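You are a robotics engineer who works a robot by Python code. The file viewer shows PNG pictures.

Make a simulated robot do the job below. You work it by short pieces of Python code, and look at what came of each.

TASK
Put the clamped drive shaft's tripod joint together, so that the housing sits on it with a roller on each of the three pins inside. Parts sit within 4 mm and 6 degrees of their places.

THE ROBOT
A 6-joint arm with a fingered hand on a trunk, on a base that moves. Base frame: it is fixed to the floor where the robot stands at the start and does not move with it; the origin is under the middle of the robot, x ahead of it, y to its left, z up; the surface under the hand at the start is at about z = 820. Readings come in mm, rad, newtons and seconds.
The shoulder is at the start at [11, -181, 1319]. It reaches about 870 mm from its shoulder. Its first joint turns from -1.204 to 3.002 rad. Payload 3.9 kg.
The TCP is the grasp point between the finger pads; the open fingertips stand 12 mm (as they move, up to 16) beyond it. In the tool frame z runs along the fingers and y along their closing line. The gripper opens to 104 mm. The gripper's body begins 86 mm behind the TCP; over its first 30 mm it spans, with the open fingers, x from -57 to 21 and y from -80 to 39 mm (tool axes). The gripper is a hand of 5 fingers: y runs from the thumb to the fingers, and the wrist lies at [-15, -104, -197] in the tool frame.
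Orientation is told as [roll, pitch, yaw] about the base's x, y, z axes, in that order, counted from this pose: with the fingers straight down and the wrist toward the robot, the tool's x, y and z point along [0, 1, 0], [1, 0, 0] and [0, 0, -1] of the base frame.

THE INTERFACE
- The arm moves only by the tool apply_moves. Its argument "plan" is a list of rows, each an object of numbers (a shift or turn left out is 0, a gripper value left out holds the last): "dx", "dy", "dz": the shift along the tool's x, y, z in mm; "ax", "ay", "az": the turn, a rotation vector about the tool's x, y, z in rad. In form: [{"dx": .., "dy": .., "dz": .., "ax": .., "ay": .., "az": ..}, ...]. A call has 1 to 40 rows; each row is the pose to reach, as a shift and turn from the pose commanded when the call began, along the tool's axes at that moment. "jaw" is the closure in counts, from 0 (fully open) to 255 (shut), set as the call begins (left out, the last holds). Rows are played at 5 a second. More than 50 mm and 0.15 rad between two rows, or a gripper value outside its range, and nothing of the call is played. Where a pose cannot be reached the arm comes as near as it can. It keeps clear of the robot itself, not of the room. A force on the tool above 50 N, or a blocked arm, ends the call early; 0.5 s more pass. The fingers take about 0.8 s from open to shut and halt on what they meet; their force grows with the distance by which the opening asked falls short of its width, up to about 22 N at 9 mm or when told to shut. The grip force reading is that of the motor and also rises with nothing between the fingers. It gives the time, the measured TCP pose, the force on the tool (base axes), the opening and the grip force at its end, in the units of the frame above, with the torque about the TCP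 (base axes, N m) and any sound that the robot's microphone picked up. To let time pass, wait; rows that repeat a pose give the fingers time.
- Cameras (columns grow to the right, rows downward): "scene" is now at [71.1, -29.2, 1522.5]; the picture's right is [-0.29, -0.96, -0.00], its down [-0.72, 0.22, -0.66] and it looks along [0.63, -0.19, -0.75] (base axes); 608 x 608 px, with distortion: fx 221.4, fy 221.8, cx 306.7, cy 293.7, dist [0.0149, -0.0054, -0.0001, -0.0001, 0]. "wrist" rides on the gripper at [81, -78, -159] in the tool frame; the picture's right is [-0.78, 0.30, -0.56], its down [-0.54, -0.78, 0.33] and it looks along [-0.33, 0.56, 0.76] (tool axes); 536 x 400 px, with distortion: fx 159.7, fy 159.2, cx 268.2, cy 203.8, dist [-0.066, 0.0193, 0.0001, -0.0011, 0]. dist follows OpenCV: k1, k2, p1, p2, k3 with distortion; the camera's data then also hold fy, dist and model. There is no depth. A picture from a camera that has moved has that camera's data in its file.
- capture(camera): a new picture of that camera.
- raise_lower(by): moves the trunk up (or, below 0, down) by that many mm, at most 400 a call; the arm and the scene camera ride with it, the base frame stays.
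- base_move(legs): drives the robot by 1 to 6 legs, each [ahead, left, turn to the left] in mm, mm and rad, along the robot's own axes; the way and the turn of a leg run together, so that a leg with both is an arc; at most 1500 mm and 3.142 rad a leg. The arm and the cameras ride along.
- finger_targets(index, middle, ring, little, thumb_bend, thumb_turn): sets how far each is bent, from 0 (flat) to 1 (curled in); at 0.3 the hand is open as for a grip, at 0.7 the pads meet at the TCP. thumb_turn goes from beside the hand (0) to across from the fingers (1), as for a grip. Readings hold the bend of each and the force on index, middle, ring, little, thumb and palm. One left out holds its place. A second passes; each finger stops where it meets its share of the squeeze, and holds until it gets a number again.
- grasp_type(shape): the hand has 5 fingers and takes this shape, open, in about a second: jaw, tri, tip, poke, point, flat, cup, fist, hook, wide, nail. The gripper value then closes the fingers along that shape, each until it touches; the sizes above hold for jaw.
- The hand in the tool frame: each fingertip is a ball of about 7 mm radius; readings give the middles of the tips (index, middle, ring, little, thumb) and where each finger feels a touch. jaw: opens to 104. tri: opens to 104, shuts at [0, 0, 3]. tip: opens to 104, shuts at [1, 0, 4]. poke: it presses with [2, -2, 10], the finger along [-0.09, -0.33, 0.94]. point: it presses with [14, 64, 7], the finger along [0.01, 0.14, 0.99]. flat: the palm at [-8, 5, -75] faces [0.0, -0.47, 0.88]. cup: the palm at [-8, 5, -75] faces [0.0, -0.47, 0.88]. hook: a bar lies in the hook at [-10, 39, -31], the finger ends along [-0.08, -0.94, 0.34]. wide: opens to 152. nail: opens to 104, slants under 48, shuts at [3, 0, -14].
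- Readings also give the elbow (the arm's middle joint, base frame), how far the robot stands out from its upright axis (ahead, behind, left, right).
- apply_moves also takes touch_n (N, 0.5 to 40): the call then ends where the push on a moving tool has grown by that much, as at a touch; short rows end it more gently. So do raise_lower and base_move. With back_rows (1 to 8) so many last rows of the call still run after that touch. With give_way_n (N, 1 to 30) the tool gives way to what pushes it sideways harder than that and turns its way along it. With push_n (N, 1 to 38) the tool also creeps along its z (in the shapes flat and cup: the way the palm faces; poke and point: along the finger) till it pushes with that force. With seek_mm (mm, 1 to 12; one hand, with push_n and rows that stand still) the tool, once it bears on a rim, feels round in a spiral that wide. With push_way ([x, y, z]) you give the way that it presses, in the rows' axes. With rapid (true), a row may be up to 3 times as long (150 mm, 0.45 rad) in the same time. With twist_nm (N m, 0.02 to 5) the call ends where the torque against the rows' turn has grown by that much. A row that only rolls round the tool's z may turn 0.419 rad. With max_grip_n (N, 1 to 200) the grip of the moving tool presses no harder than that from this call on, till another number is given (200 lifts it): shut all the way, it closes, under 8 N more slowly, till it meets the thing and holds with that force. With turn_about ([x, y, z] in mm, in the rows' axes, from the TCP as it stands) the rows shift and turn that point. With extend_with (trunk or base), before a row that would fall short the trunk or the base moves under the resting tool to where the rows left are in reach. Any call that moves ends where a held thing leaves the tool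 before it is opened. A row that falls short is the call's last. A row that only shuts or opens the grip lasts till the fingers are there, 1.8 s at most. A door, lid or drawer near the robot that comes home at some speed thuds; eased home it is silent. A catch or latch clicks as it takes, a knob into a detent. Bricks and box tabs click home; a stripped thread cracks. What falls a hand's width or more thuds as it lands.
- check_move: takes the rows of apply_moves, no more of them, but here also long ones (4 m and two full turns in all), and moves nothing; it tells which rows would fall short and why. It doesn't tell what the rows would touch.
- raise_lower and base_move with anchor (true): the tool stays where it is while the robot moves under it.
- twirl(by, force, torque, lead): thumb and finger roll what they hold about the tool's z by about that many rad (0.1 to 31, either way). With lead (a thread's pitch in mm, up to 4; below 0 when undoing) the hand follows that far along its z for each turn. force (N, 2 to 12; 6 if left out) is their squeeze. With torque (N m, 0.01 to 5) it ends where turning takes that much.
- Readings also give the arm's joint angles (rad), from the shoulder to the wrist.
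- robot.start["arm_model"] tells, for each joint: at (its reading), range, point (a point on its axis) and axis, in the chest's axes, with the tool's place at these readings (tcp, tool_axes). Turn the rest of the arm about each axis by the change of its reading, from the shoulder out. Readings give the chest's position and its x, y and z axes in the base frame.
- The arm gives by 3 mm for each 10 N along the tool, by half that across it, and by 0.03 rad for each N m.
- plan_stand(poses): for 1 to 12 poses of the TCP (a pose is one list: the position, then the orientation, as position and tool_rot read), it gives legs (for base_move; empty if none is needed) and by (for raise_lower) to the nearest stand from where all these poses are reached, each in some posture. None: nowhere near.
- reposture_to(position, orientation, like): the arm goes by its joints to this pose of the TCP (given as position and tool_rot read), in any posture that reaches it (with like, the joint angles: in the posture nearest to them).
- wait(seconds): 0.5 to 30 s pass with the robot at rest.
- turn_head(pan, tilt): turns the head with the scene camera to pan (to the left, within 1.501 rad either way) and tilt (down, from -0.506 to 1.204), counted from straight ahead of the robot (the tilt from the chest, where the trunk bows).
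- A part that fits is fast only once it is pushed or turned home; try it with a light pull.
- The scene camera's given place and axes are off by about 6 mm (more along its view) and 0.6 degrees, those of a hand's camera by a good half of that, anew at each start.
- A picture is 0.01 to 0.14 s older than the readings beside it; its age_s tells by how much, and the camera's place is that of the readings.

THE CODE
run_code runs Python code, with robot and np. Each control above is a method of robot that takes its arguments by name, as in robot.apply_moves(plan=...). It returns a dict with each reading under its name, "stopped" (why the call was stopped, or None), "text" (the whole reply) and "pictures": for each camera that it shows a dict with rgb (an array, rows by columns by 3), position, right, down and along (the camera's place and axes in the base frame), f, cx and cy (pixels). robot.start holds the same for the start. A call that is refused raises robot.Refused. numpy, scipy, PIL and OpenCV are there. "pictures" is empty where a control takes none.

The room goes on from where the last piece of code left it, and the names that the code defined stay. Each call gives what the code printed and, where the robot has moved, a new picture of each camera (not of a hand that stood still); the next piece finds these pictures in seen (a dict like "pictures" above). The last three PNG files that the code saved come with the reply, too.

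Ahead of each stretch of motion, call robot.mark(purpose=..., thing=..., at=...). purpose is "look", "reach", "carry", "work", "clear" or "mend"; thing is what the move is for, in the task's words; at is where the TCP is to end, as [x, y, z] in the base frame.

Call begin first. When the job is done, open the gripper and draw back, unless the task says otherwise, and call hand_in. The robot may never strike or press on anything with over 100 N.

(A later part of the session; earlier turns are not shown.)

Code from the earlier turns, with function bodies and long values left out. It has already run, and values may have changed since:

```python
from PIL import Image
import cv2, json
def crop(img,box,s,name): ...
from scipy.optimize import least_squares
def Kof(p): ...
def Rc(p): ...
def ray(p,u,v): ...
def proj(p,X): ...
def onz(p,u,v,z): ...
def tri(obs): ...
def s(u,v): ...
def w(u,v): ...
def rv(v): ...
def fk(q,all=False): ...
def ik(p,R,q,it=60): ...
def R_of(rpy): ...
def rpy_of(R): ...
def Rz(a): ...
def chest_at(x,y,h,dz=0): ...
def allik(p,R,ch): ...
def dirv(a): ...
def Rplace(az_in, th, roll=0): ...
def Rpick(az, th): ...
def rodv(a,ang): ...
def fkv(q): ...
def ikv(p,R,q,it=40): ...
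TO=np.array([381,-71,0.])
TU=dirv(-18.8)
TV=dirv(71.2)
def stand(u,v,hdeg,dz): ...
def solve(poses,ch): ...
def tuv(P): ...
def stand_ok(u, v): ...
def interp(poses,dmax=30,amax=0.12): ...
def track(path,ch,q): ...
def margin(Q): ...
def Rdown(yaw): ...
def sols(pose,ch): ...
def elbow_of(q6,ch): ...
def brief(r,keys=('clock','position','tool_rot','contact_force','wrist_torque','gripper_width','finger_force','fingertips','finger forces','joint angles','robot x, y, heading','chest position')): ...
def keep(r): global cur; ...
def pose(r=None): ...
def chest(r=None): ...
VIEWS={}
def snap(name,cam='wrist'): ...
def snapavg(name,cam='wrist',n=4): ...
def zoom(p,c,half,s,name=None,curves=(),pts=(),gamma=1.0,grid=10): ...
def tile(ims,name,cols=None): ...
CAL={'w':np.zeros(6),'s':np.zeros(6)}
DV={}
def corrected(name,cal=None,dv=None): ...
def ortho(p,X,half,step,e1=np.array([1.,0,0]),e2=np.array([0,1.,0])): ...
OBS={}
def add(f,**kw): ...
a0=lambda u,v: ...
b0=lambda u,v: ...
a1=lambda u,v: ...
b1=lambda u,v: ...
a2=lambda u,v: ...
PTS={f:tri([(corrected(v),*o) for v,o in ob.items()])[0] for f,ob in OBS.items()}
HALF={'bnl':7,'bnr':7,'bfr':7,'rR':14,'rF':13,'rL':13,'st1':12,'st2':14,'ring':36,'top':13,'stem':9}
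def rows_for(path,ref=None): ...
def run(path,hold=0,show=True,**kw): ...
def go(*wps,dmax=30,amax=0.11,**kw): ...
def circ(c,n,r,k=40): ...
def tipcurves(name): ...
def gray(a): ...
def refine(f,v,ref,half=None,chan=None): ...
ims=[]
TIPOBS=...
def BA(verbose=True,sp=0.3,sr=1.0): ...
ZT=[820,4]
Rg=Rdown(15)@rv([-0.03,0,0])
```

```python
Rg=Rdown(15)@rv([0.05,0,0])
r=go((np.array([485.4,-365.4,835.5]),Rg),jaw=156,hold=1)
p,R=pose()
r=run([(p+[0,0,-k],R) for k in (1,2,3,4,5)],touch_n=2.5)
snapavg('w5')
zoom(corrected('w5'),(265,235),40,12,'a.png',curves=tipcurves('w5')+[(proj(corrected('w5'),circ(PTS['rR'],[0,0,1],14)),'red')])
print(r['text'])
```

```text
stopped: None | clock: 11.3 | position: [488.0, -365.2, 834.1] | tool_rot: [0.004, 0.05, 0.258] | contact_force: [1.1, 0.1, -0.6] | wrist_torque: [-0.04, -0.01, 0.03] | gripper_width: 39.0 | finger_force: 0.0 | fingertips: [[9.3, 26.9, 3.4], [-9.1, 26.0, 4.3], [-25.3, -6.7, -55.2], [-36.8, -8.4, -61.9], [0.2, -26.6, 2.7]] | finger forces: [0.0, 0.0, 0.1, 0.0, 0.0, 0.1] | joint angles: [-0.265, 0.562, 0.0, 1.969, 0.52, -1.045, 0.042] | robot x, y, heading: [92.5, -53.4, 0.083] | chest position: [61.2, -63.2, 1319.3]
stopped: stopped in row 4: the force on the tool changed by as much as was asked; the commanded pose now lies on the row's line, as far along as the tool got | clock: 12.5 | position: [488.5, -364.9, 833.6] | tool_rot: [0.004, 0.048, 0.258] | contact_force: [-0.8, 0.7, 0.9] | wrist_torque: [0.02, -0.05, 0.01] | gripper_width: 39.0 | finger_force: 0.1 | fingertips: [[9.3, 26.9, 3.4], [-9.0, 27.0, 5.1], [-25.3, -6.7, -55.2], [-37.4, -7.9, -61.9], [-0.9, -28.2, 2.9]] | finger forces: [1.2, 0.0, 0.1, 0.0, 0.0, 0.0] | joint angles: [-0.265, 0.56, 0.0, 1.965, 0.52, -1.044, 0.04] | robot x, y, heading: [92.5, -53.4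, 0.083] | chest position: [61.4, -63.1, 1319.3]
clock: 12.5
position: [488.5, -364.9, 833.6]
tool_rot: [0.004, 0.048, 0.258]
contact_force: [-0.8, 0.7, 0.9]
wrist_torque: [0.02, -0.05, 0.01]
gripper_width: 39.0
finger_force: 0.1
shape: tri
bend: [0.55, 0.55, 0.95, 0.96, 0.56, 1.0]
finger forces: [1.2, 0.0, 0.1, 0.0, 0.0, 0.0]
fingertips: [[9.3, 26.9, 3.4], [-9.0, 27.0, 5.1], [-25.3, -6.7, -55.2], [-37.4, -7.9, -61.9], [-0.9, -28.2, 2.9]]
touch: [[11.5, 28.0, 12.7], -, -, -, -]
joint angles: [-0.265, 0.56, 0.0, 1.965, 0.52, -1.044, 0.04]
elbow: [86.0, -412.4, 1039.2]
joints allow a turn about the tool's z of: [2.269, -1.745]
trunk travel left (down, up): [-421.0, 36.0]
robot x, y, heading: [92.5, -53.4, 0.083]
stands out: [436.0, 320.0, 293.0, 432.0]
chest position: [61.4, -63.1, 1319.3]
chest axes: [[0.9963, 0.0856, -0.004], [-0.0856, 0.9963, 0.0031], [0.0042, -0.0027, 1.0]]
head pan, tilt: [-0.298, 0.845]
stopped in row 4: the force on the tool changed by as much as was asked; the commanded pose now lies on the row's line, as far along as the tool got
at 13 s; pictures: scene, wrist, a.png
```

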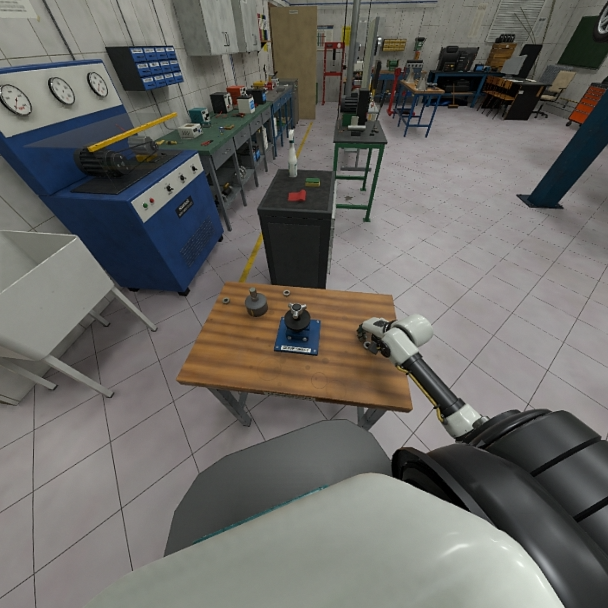

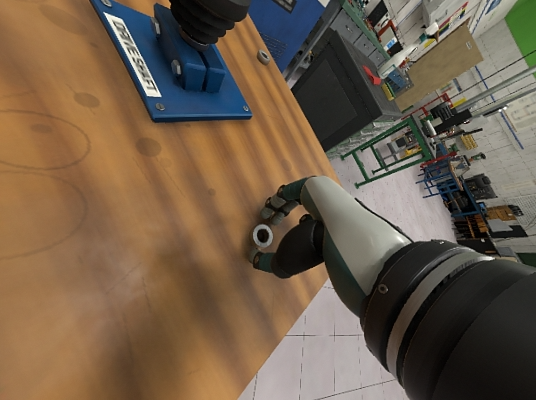

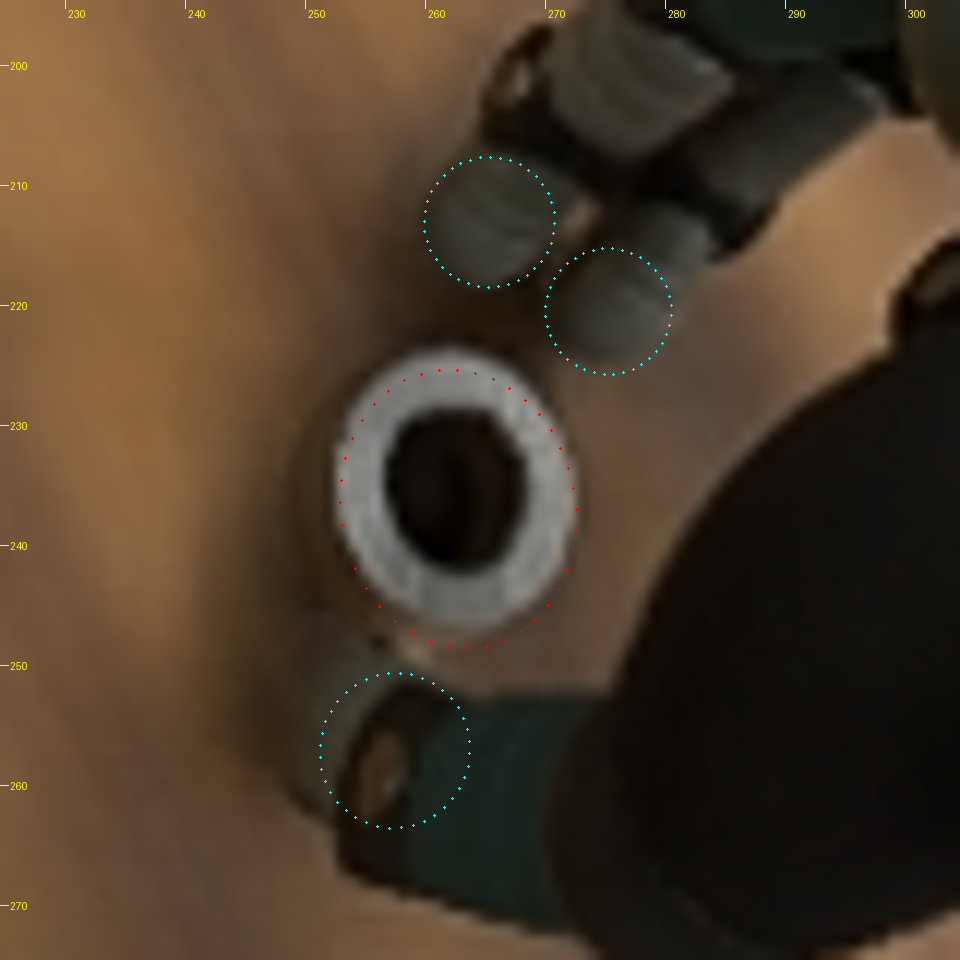

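```python
for v in ('w4','w5'):
    for f in ('bnl','bnr','bfr','st1','st2','rF'):
        uv,sc=refine(f,v,'w3')
        if sc>0.7: print(v,f,uv-proj(corrected(v),PTS[f])[0],round(sc,2));add(f,**{v:uv})
p,R=pose()
r=run([(p+[-1.0,-0.3,0.3],R)],hold=3,jaw=255,max_grip_n=12);print(r['text'])
snapavg('w6')
zoom(corrected('w6'),(265,235),40,12,'a.png',curves=tipcurves('w6')+[(proj(corrected('w6'),circ(PTS['rR'],[0,0,1],14)),'red')])
```

```text
w4 bnl [-1.903 -2.127] 0.87
w4 bnr [-0.537 -0.757] 0.87
w4 bfr [-0.156 -0.883] 0.75
w4 st1 [-1.386 -0.782] 0.98
w4 st2 [-0.881 -0.733] 0.99
w4 rF [ 0.141 -0.933] 0.91
w5 bnr [-0.98  -1.709] 0.85
w5 bfr [-0.666 -1.311] 0.82
w5 st1 [-1.529 -1.797] 0.98
w5 st2 [-1.209 -1.877] 0.99
w5 rF [-0.861 -1.413] 0.92
stopped: None | clock: 13.9 | position: [485.8, -366.6, 832.9] | tool_rot: [0.003, 0.05, 0.258] | contact_force: [0.1, -0.3, 1.2] | wrist_torque: [-0.01, -0.04, 0.0] | gripper_width: 22.5 | finger_force: 11.8 | fingertips: [[9.2, 18.5, 4.1], [-9.1, 17.1, 3.2], [-26.2, -8.3, -59.4], [-35.5, -7.9, -65.1], [0.6, -18.0, 2.3]] | finger forces: [5.5, 4.5, 0.1, 0.0, 10.2, 0.1] | joint angles: [-0.269, 0.565, 0.0, 1.969, 0.52, -1.04, 0.044] | robot x, y, heading: [92.5, -53.4, 0.083] | chest position: [61.2, -63.1, 1319.3]
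clock: 13.9
position: [485.8, -366.6, 832.9]
tool_rot: [0.003, 0.05, 0.258]
contact_force: [0.1, -0.3, 1.2]
mean force: [-0.1, 0.07, 0.94]
wrist_torque: [-0.01, -0.04, 0.0]
gripper_width: 22.5
finger_force: 11.8
shape: tri
bend: [0.61, 0.62, 0.97, 0.98, 0.62, 1.0]
finger forces: [5.5, 4.5, 0.1, 0.0, 10.2, 0.1]
fingertips: [[9.2, 18.5, 4.1], [-9.1, 17.1, 3.2], [-26.2, -8.3, -59.4], [-35.5, -7.9, -65.1], [0.6, -18.0, 2.3]]
touch: [[7.2, 13.8, 5.0], [-7.4, 14.7, 4.2], -, -, [-1.1, -12.2, 4.5]]
joint angles: [-0.269, 0.565, 0.0, 1.969, 0.52, -1.04, 0.044]
elbow: [85.6, -419.3, 1040.9]
joints allow a turn about the tool's z of: [2.269, -1.745]
trunk travel left (down, up): [-421.0, 36.0]
robot x, y, heading: [92.5, -53.4, 0.083]
stands out: [428.0, 320.0, 293.0, 433.0]
chest position: [61.2, -63.1, 1319.3]
chest axes: [[0.9963, 0.0856, -0.0038], [-0.0856, 0.9963, 0.0031], [0.0041, -0.0028, 1.0]]
head pan, tilt: [-0.298, 0.845]
at 14 s; pictures: scene, wrist, a.png
```

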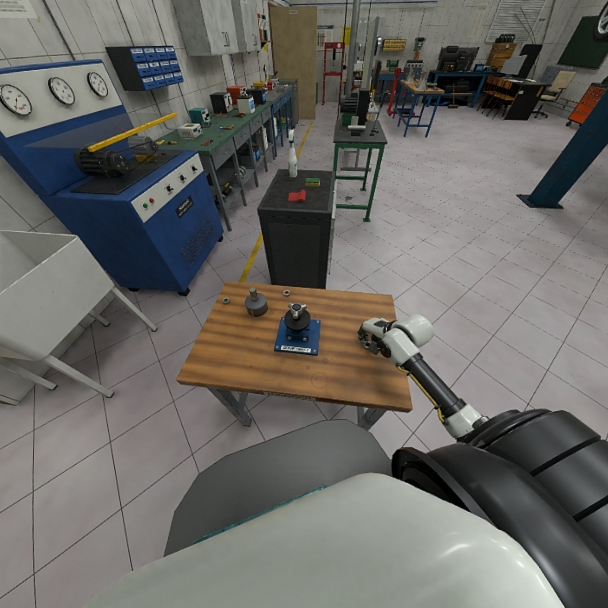

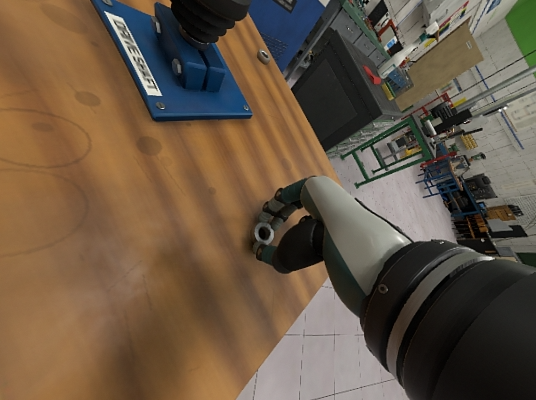

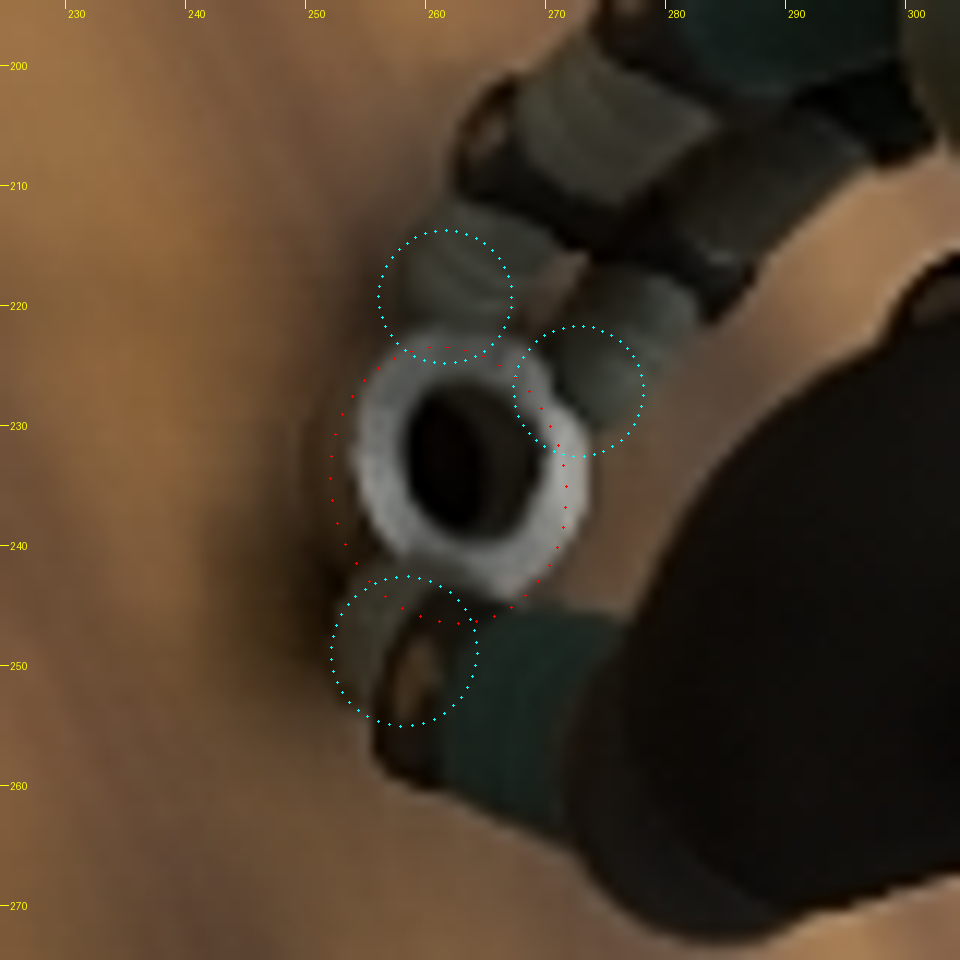

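```python
BA(sp=0.8,sr=2.0)
print({k:v.round(1) for k,v in DV.items()})
PE=[('w2',1,(224.6,45.3)),('w2',0,(172.8,8.5)),('w1',0,(188.8,170.3)),('w0',0,a0(377,418)),('s1',0,b1(543,283))]
def pdir(sp,k): return dirv(sp[3]+120*k)
def f(sp):
    o=[(proj(corrected(v),sp[:3]+sp[4]*pdir(sp,k))[0]-uv)/0.4 for v,k,uv in PE]
    o.append((sp[:2]-PTS['top'][:2])/0.4);return np.concatenate(o)
s=least_squares(f,[579,-141,975,163,31]);SP=s.x;print(SP,s.fun.round(1))
DIM=dict(rp=8.0,sh=19.5,rs=10,rh=17,hh=10,top=12,rt=12,bz=-45,br=43)
def spcurves(p,sp=None,D=DIM):
    sp=SP if sp is None else sp;c=sp[:3];o=[]
    for k in range(3):
        d=pdir(sp,k)
        o+=[(proj(p,circ(c+sp[4]*d,d,D['rp']-1,24)),'red'),(proj(p,circ(c+(sp[4]-1)*d,d,D['rp'],24)),'lime'),(proj(p,circ(c+D['sh']*d,d,D['rp'],24)),'lime')]
    o+=[(proj(p,circ(c+[0,0,D['top']],[0,0,1],D['rt'])),'cyan'),(proj(p,circ(c+[0,0,D['hh']],[0,0,1],D['rh'])),'yellow'),(proj(p,circ(c+[0,0,D['bz']],[0,0,1],D['br'],80)),'cyan')]
    return o
zoom(corrected('w2'),(190,50),50,11,'a.png',curves=spcurves(corrected('w2')))
tile([zoom(corrected(v),proj(corrected(v),SP[:3]-[0,0,15])[0],h,s_,curves=spcurves(corrected(v))) for v,h,s_ in (('w1',30,12),('w0',24,15))],'b.png')
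```

```text
cal {'w': array([ -0.43 ,  -1.639,   0.488,  -1.048,   8.646, -10.747]), 's': array([ 5.185, -0.513, 10.579,  0.663,  1.246,  6.18 ])} sd [0.6 0.7 1.3 2.4 2.6 3.7 2.6 2.6 2.6 3.4 3.4 4. ] cost 28.7
bnl [544.5 -62.1 832.8] [1.5 1.1 1.5] {'w0': 0.08, 's0': 0.19, 'w1': 0.31, 's1': 0.06, 'w2': 0.22, 'w3': 0.12, 'w4': 0.15}
bnr [ 502.9 -182.7  832.7] [1.1 0.8 1.5] {'w0': 0.1, 's0': 0.14, 'w1': 0.35, 's1': 0.04, 'w2': 0.17, 'w3': 0.17, 'w4': 0.13, 'w5': 0.05}
bfr [ 613.7 -221.   832.6] [1.3 0.9 1.5] {'w0': 0.18, 's0': 0.07, 'w1': 0.11, 's1': 0.14, 'w2': 0.12, 'w3': 0.18, 'w4': 0.09, 'w5': 0.12}
rR [ 485.6 -364.7  829.6] [1.  0.9 1.7] {'w0': 0.16, 's1': 0.17, 'w2': 0.05, 'w3': 0.06}
rF [ 783.9 -131.5  829.6] [2.2 1.4 1.7] {'s0': 0.15, 'w1': 0.17, 's1': 0.11, 'w2': 0.08, 'w3': 0.05, 'w4': 0.23, 'w5': 0.2}
rL [797.2 111.7 829.6] [2.9 2.  1.7] {'w0': 0.05, 's0': 0.12, 'w1': 0.12, 's1': 0.09}
st1 [ 457.1 -148.8  820.2] [1.1 0.9 1.5] {'w0': 0.14, 's0': 0.12, 'w1': 0.14, 's1': 0.21, 'w2': 0.15, 'w3': 0.1, 'w4': 0.09, 'w5': 0.06}
st2 [ 466.9 -210.2  820.3] [1.  0.8 1.5] {'w0': 0.26, 's0': 0.06, 'w1': 0.32, 's1': 0.06, 'w2': 0.15, 'w3': 0.13, 'w4': 0.08, 'w5': 0.15}
top [ 579.3 -141.2  986.6] [1.8 1.  2.1] {'w0': 0.11, 's0': 0.29, 'w1': 0.07, 's1': 0.3}
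stem [733.9  -9.1 931.2] [2.6 1.7 2. ] {'w0': 0.07, 's0': 0.07, 'w1': 0.1, 's1': 0.24}
{'s0': array([ 0. , -0.2,  0.1,  0.1,  0.4, -0.4]), 's1': array([ 0.1,  0.2, -0. , -0. , -0.3,  0.9]), 'w0': array([ 0. , -0. ,  0.1, -0.1,  0.6, -0.5]), 'w1': array([ 0.3, -0.2, -0.4,  0.3, -0.1, -0.2]), 'w2': array([-0.2, -0.4, -0.4,  1.3, -0.2, -0. ]), 'w3': array([-0.4, -0. ,  0.1,  1. ,  0.1, -1.5]), 'w4': array([-0.2, -0.4,  0.7, -1.6, -0.3,  0.2]), 'w5': array([ 0.4,  1.2, -0.2, -1.2,  0.9,  0.9])}
[ 579.558 -141.269  973.319  161.917   29.328] [-0.6  0.2  0.3 -0.7  0.9  0.3 -0.6  1.5 -0.3  0.9  0.7 -0.1]
at 14 s; pictures: a.png, b.png
```

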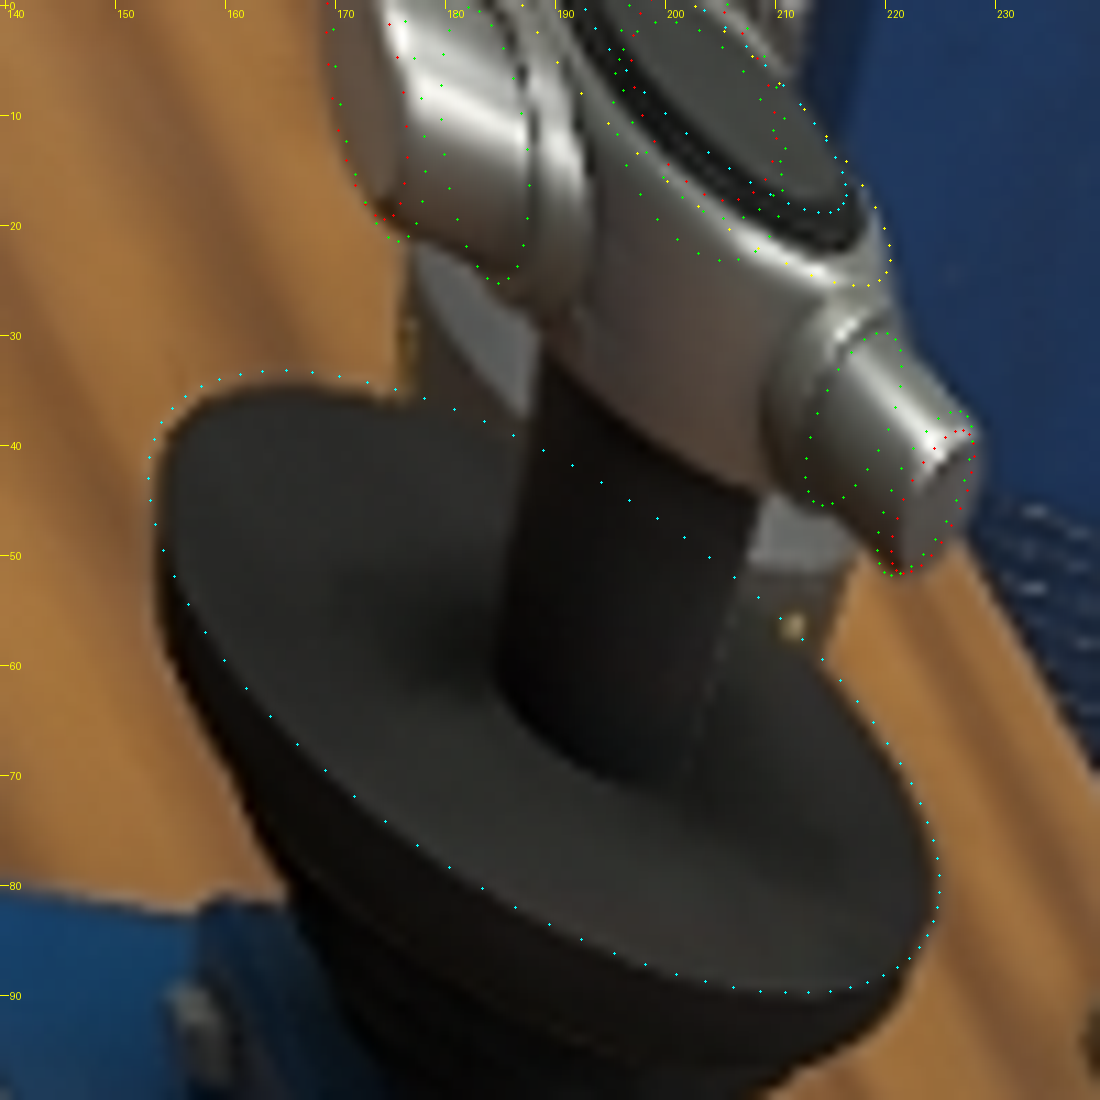

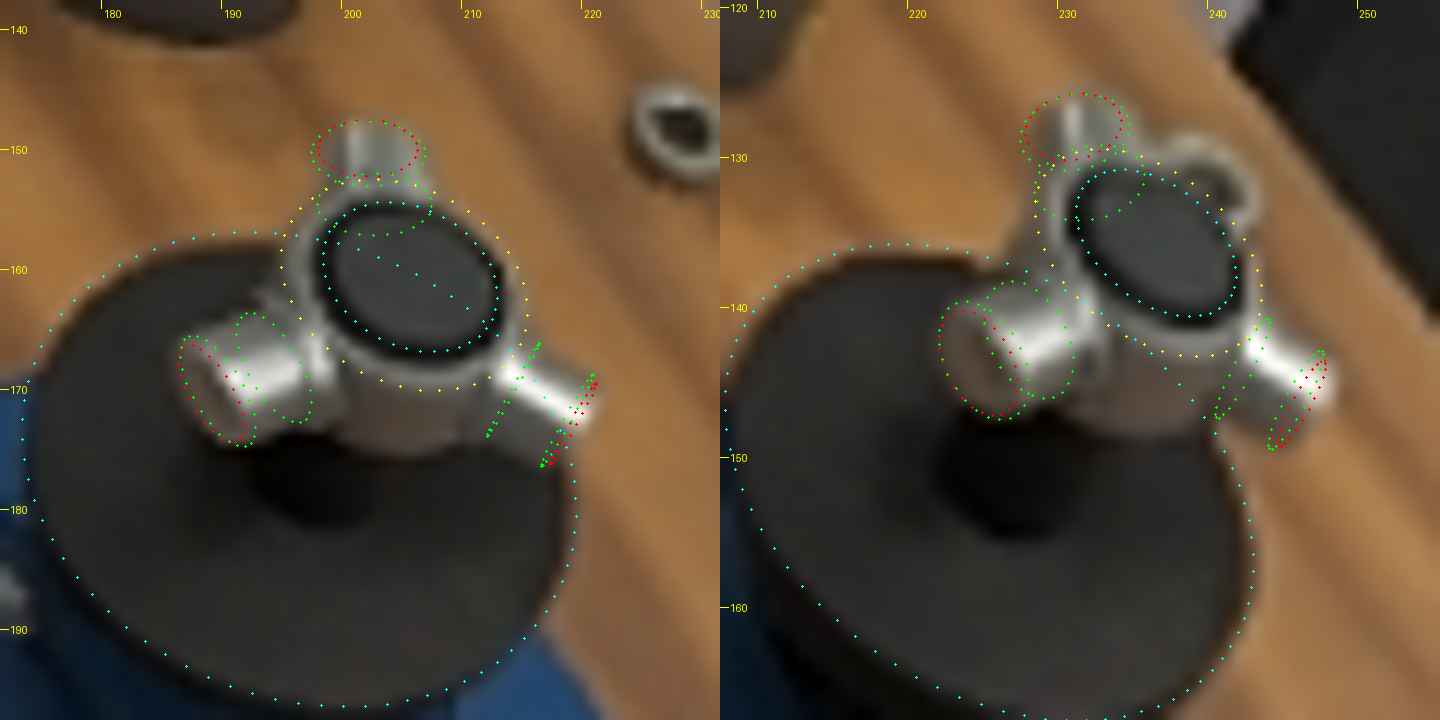

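```python
def Rins(az_in,dt,roll=0):
    # tool orientation with in-hand axis dt along az_in, tool x up (then rolled)
    dt=np.array(dt,float);dt/=np.linalg.norm(dt);x=np.array([1.,0,0]);x=x-dt*(x@dt);x/=np.linalg.norm(x)
    A=np.c_[x,np.cross(dt,x),dt];return Rplace(az_in,0,roll)@A.T
def smooth(poses,dmax=30,amax=0.11,k=3):
    # dense path through the waypoints, corners rounded, eased at both ends
    path=[poses[0]]+interp(poses,2.0,0.008)
    P=np.array([p for p,R in path]);R0=poses[0][1];V=np.array([cv2.Rodrigues(R@R0.T)[0].ravel() for p,R in path])
    X=np.c_[P/dmax,V/amax];s=np.r_[0,np.cumsum(np.maximum(np.linalg.norm(np.diff(X[:,:3],axis=0),axis=1),np.linalg.norm(np.diff(X[:,3:],axis=0),axis=1)))]
    n=max(1,int(np.ceil(s[-1])));t=np.linspace(0,s[-1],n+1)
    Y=np.array([np.interp(t,s,X[:,i]) for i in range(6)]).T
    if k>1:
        Y=np.r_[[Y[0]]*(k-1),Y[1:],[Y[-1]]*(k-1)];Y=np.array([Y[i:i+k].mean(0) for i in range(len(Y)-k+1)])
    else: Y=Y[1:]
    return [(y[:3]*dmax,rv(y[3:]*amax)@R0) for y in Y]
def verify(path):
    Q,ok=track(path,chest(),np.array(cur['joint angles']))
    print('model ok',ok,len(Q),len(path),'margins',margin(Q).round(2) if len(Q) else None,'min|q5|',np.abs(Q[:,5]).min().round(2),'max step',np.abs(np.diff(Q,axis=0)).max().round(2) if len(Q)>1 else 0,'end',Q[-1].round(2))
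    print(robot.check_move(plan=rows_for(path))['text']);return Q
RC=np.array([0,0.5,8.3]);RD=np.array([0,0.05,1.]);RD/=np.linalg.norm(RD)
def inspose(k,gap,roll=0,sp=None):
    sp=SP if sp is None else sp
    R=Rins(sp[3]+120*k+180,RD,roll);return sp[:3]+(sp[4]+5+gap)*pdir(sp,k)-R@RC,R
p,R=pose()
pre=inspose(1,55)
path=smooth([(p,R),(p+[0,0,35],R),pre],dmax=25)
Q=verify(path);print(pre[0])
Q=verify(path+[inspose(1,-11)])
```

```text
model ok True 18 18 margins [0.88 0.94 0.79 0.77 0.67 2.84] min|q5| 1.02 max step 0.15 end [ 0.36  0.54  0.    1.09  2.09 -1.34 -0.06]
every row is in reach
fingertips at the last pose, as now bent (base frame): [[617.0, -227.0, 982.0], [616.0, -228.0, 964.0], [608.0, -294.0, 948.0], [609.0, -300.0, 937.0], [582.0, -237.0, 973.0]]
[ 599.637 -236.825  973.319]
model ok True 19 19 margins [0.88 0.85 0.79 0.77 0.67 2.84] min|q5| 1.02 max step 0.24 end [ 0.25  0.45  0.    1.33  1.99 -1.2   0.03]
every row is in reach
fingertips at the last pose, as now bent (base frame): [[603.0, -162.0, 982.0], [603.0, -163.0, 964.0], [594.0, -230.0, 948.0], [595.0, -236.0, 937.0], [569.0, -172.0, 973.0]]
at 14 s; pictures: scene, wrist
```

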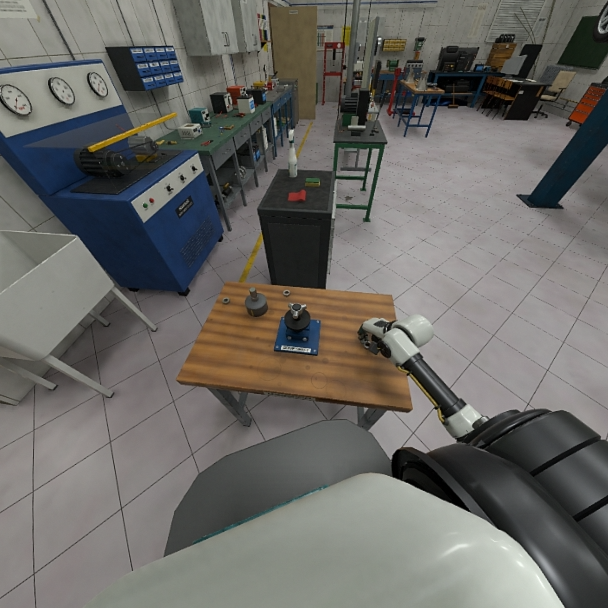

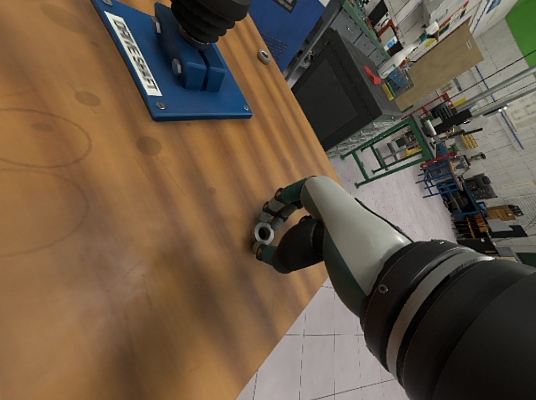

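```python
robot.mark(purpose='carry',thing='roller',at=inspose(1,-11)[0].round().tolist())
r=run(path,hold=1);print(r['text'])
snapavg('w7');snapavg('s7','scene')
def rollcurves(p,T=None,c=None,d=None):
    P,R=T or p['tcp'];c=RC if c is None else c;d=RD if d is None else d
    return [(proj(p,circ(P+R@(c-5*d),R@d,14)),'magenta'),(proj(p,circ(P+R@(c-5*d),R@d,8.5)),'magenta'),(proj(p,circ(P+R@(c+5*d),R@d,14)),'orange')]
p=corrected('w7')
zoom(p,(250,235),50,11,'a.png',curves=spcurves(p)+rollcurves(p))
zoom(VIEWS['s7'],(340,310),(70,50),8,'b.png')
```

```text
stopped: stopped in row 13: the held thing left the tool; the commanded pose is now the measured one | clock: 16.9 | position: [555.8, -289.5, 931.4] | tool_rot: [0.949, 0.021, 0.266] | contact_force: [-0.3, -0.1, 0.5] | wrist_torque: [0.04, 0.0, -0.01] | gripper_width: 3.9 | finger_force: 0.0 | fingertips: [[9.1, 11.3, 4.0], [-8.9, 9.5, 4.3], [-24.7, -6.3, -55.8], [-35.9, -7.8, -62.2], [0.1, -9.7, 2.9]] | finger forces: [0.1, 0.0, 0.1, 0.0, 0.1, 0.1] | joint angles: [0.093, 0.733, 0.0, 1.604, 1.676, -1.133, 0.019] | robot x, y, heading: [92.5, -53.4, 0.083] | chest position: [62.6, -62.6, 1318.7]
clock: 16.9
position: [555.8, -289.5, 931.4]
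tool_rot: [0.949, 0.021, 0.266]
contact_force: [-0.3, -0.1, 0.5]
wrist_torque: [0.04, 0.0, -0.01]
gripper_width: 3.9
finger_force: 0.0
shape: tri
bend: [0.66, 0.68, 0.95, 0.96, 0.69, 1.0]
finger forces: [0.1, 0.0, 0.1, 0.0, 0.1, 0.1]
fingertips: [[9.1, 11.3, 4.0], [-8.9, 9.5, 4.3], [-24.7, -6.3, -55.8], [-35.9, -7.8, -62.2], [0.1, -9.7, 2.9]]
joint angles: [0.093, 0.733, 0.0, 1.604, 1.676, -1.133, 0.019]
elbow: [188.4, -453.0, 1076.6]
joints allow a turn about the tool's z of: [1.396, -1.047]
trunk travel left (down, up): [-421.0, 36.0]
robot x, y, heading: [92.5, -53.4, 0.083]
stands out: [500.0, 320.0, 293.0, 512.0]
chest position: [62.6, -62.6, 1318.7]
chest axes: [[0.9963, 0.0857, -0.0043], [-0.0857, 0.9963, 0.0036], [0.0046, -0.0032, 1.0]]
head pan, tilt: [-0.298, 0.845]
heard: thud
stopped in row 13: the held thing left the tool; the commanded pose is now the measured one
at 18 s; pictures: scene, wrist, a.png, b.png
```

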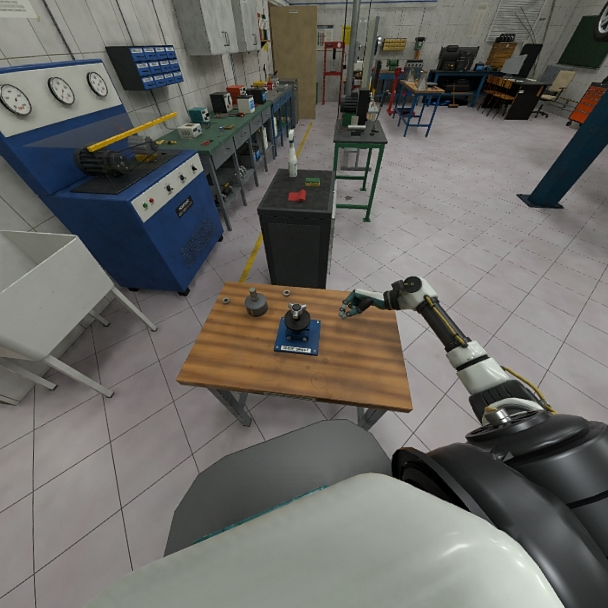

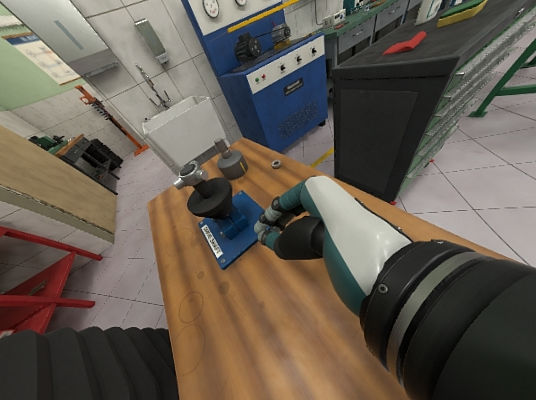

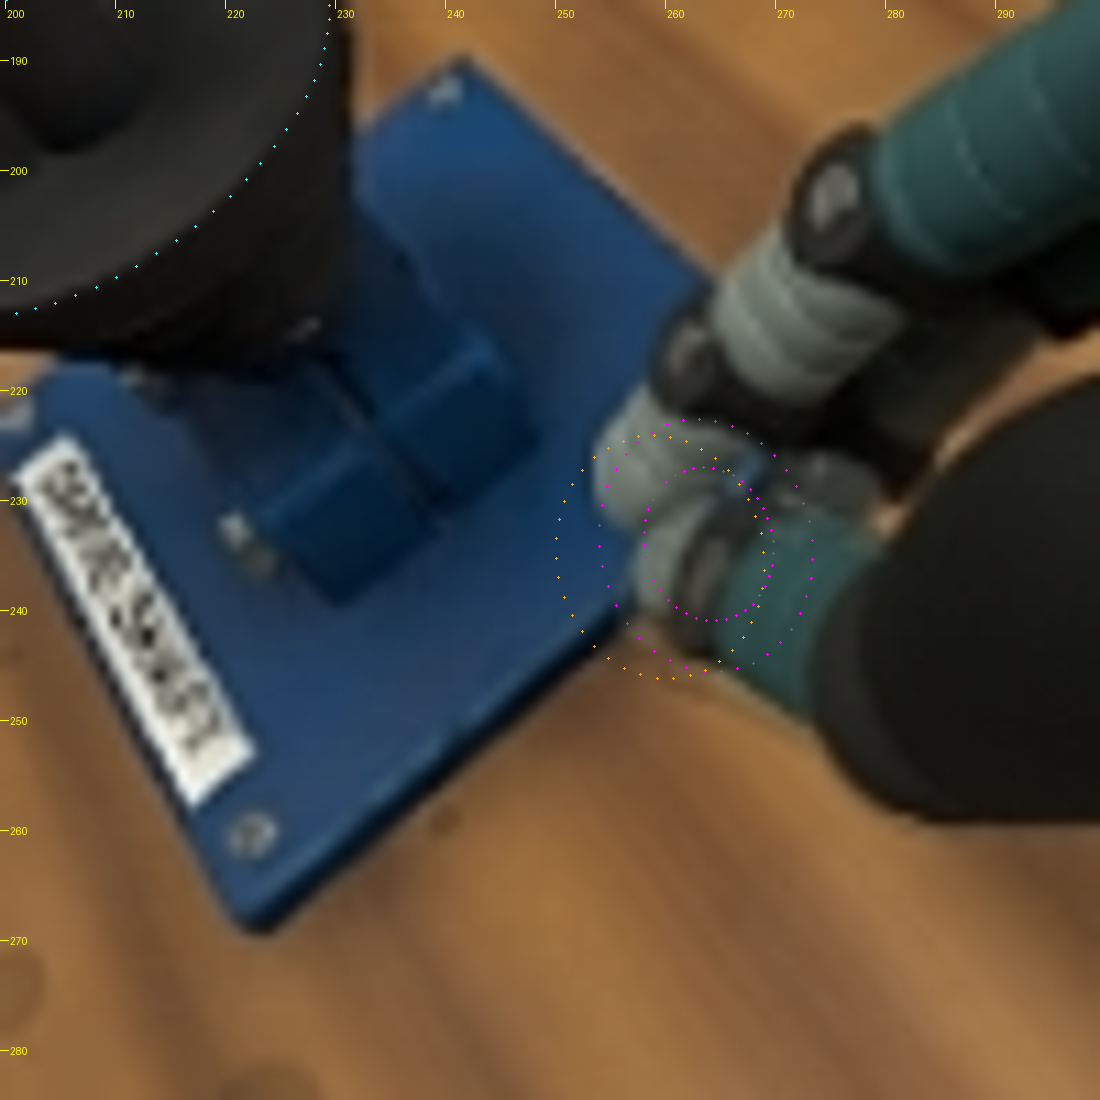

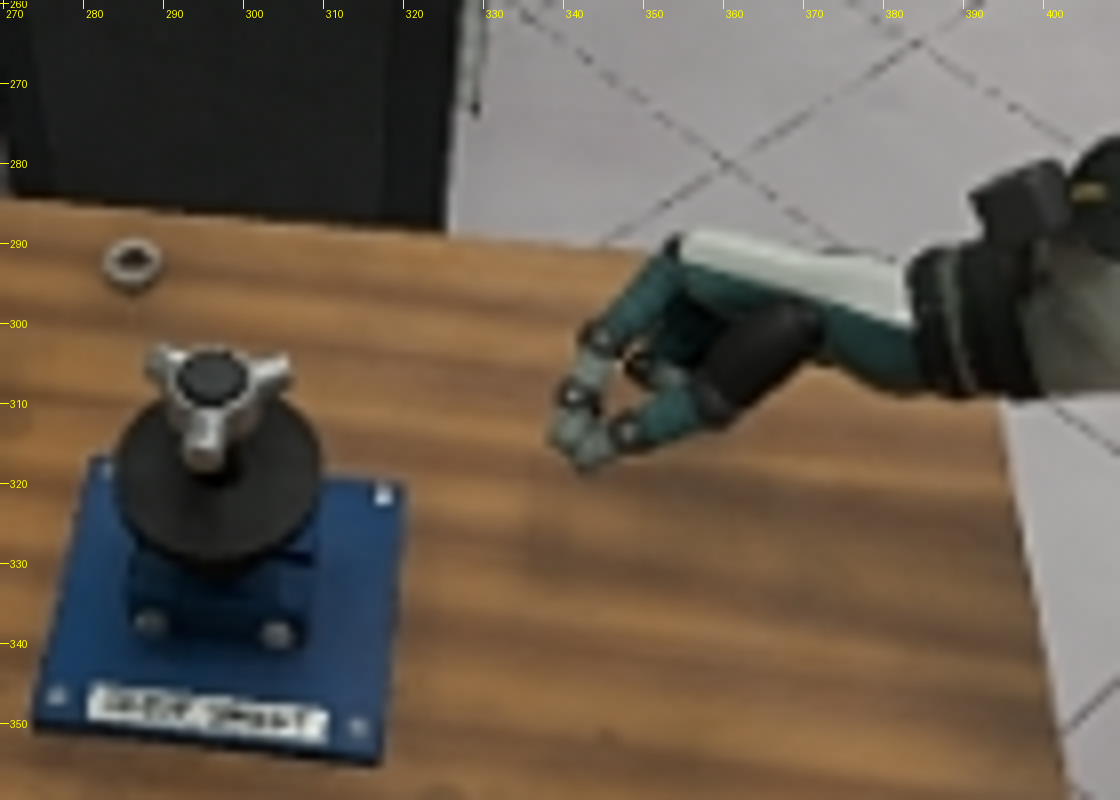

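```python
snapavg('s7b','scene',6);snapavg('w7b','wrist',6)
a=VIEWS['s7b']['rgb'].astype(int);b=VIEWS['s2']['rgb'].astype(int)
d=np.abs(a-b).max(2);Image.fromarray(np.clip(d*4,0,255).astype(np.uint8)).resize((1216,1216)).save('a.png')
Image.fromarray(VIEWS['s7b']['rgb'][150:500,100:560]).resize((460*3,350*3),Image.BICUBIC).save('b.png')
Image.fromarray(VIEWS['w7b']['rgb']).resize((1608,1200),Image.BICUBIC).save('c.png')
```

```text
at 18 s; pictures: a.png, b.png, c.png
```

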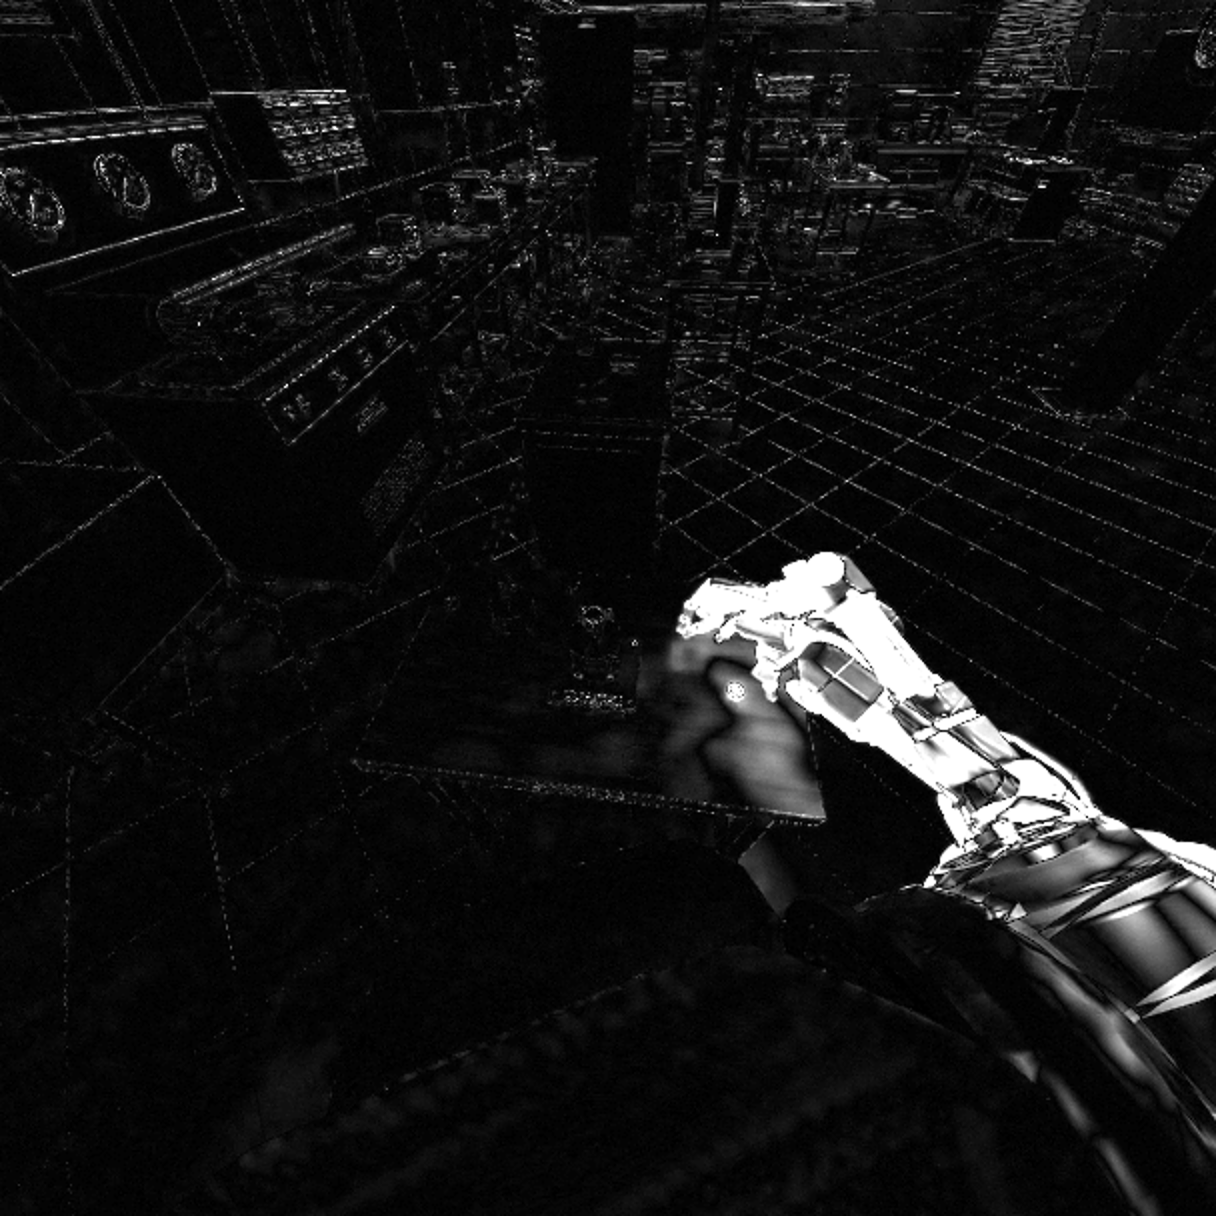

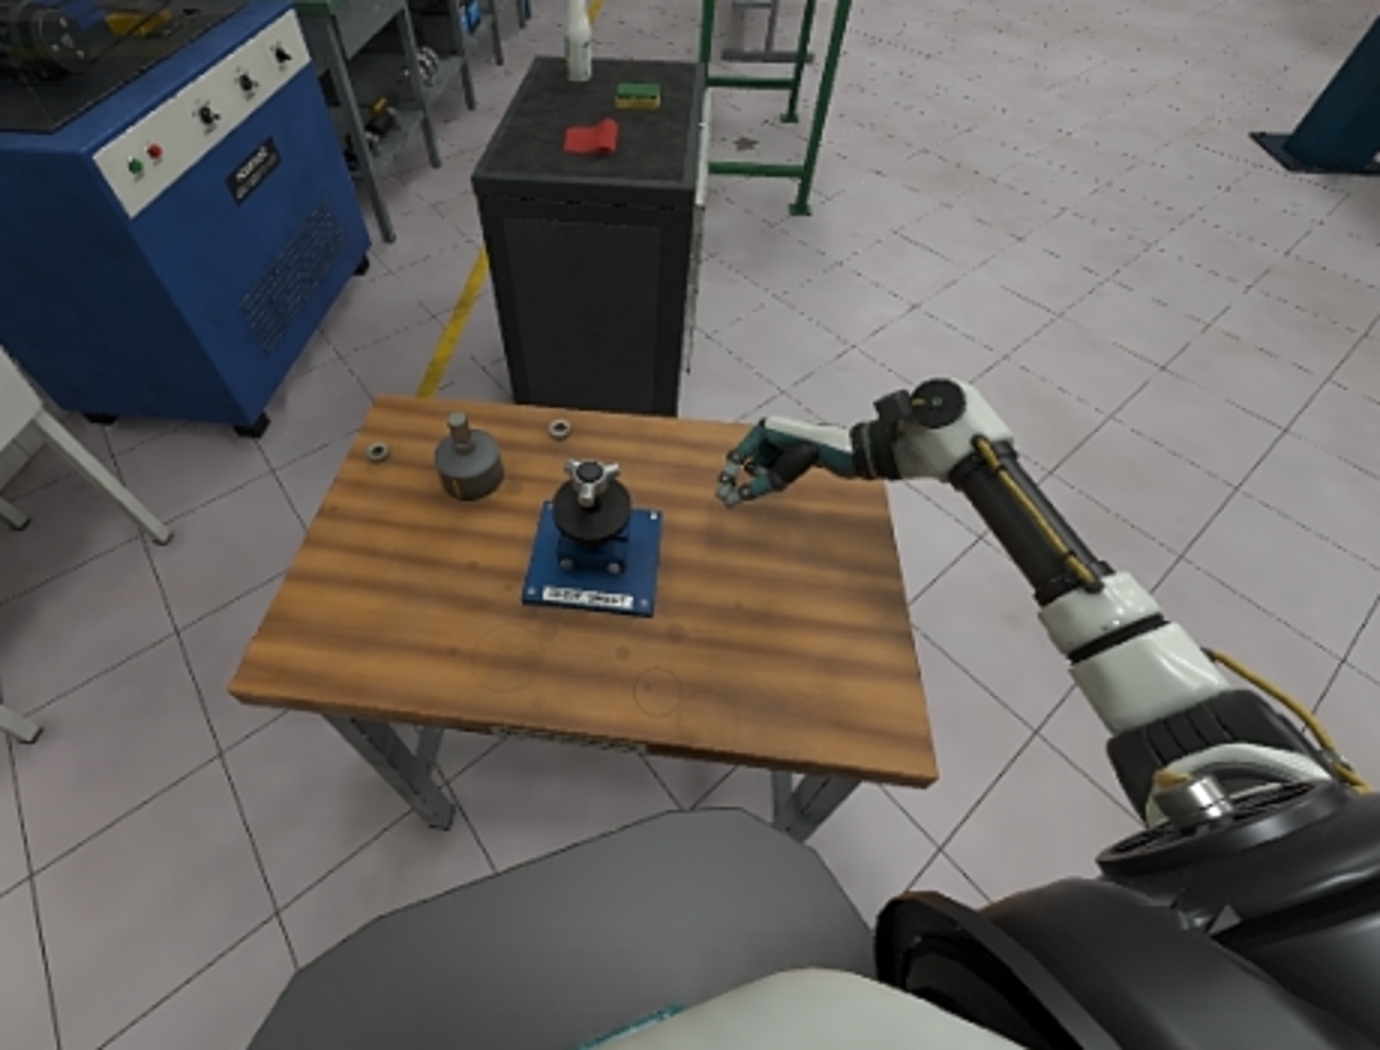

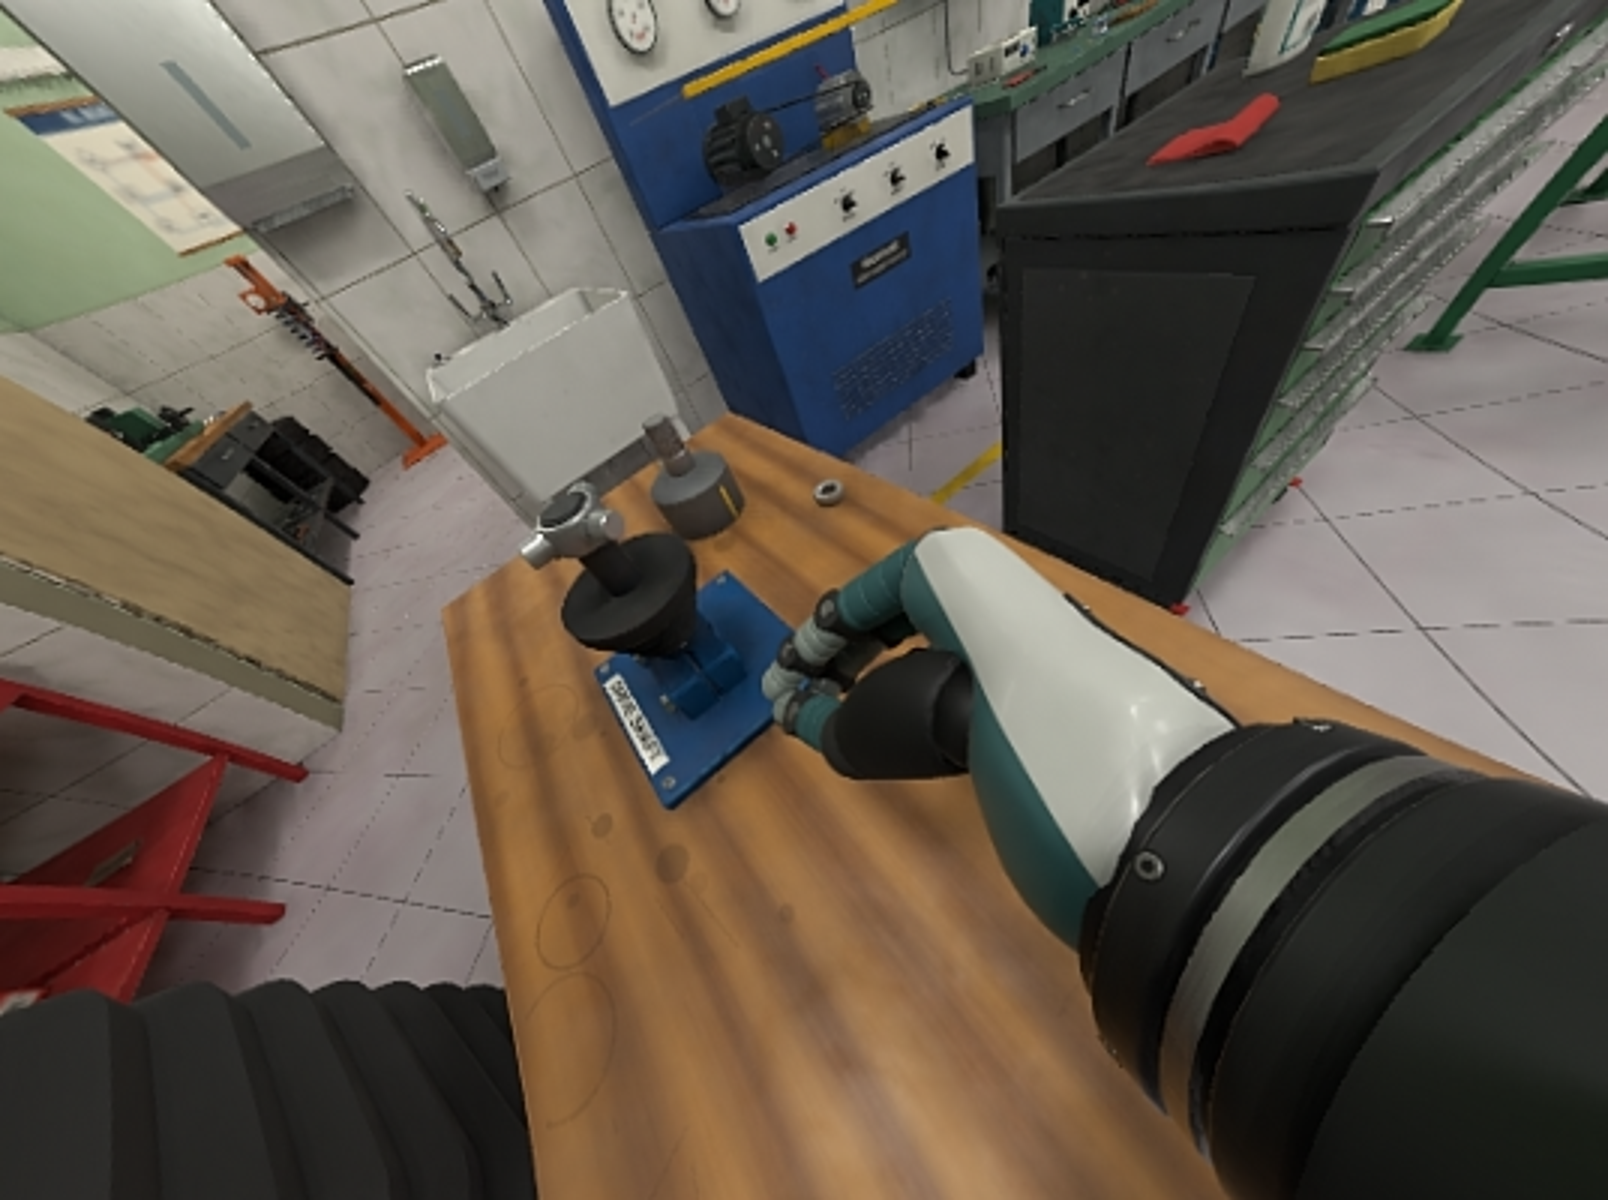

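```python
def tabletop(name,z=825):
    return Image.fromarray(ortho(corrected(name),TO+220*TU+[0,0,z],400,1.0,-TV,-TU))
tile([tabletop('s7b'),tabletop('w7b')],'a.png')
zoom(VIEWS['s7b'],(360,305),(40,30),16,'b.png',gamma=0.6)
zoom(VIEWS['w7b'],(295,220),(45,45),12,'c.png',gamma=0.5)
```

```text
at 18 s; pictures: a.png, b.png, c.png
```

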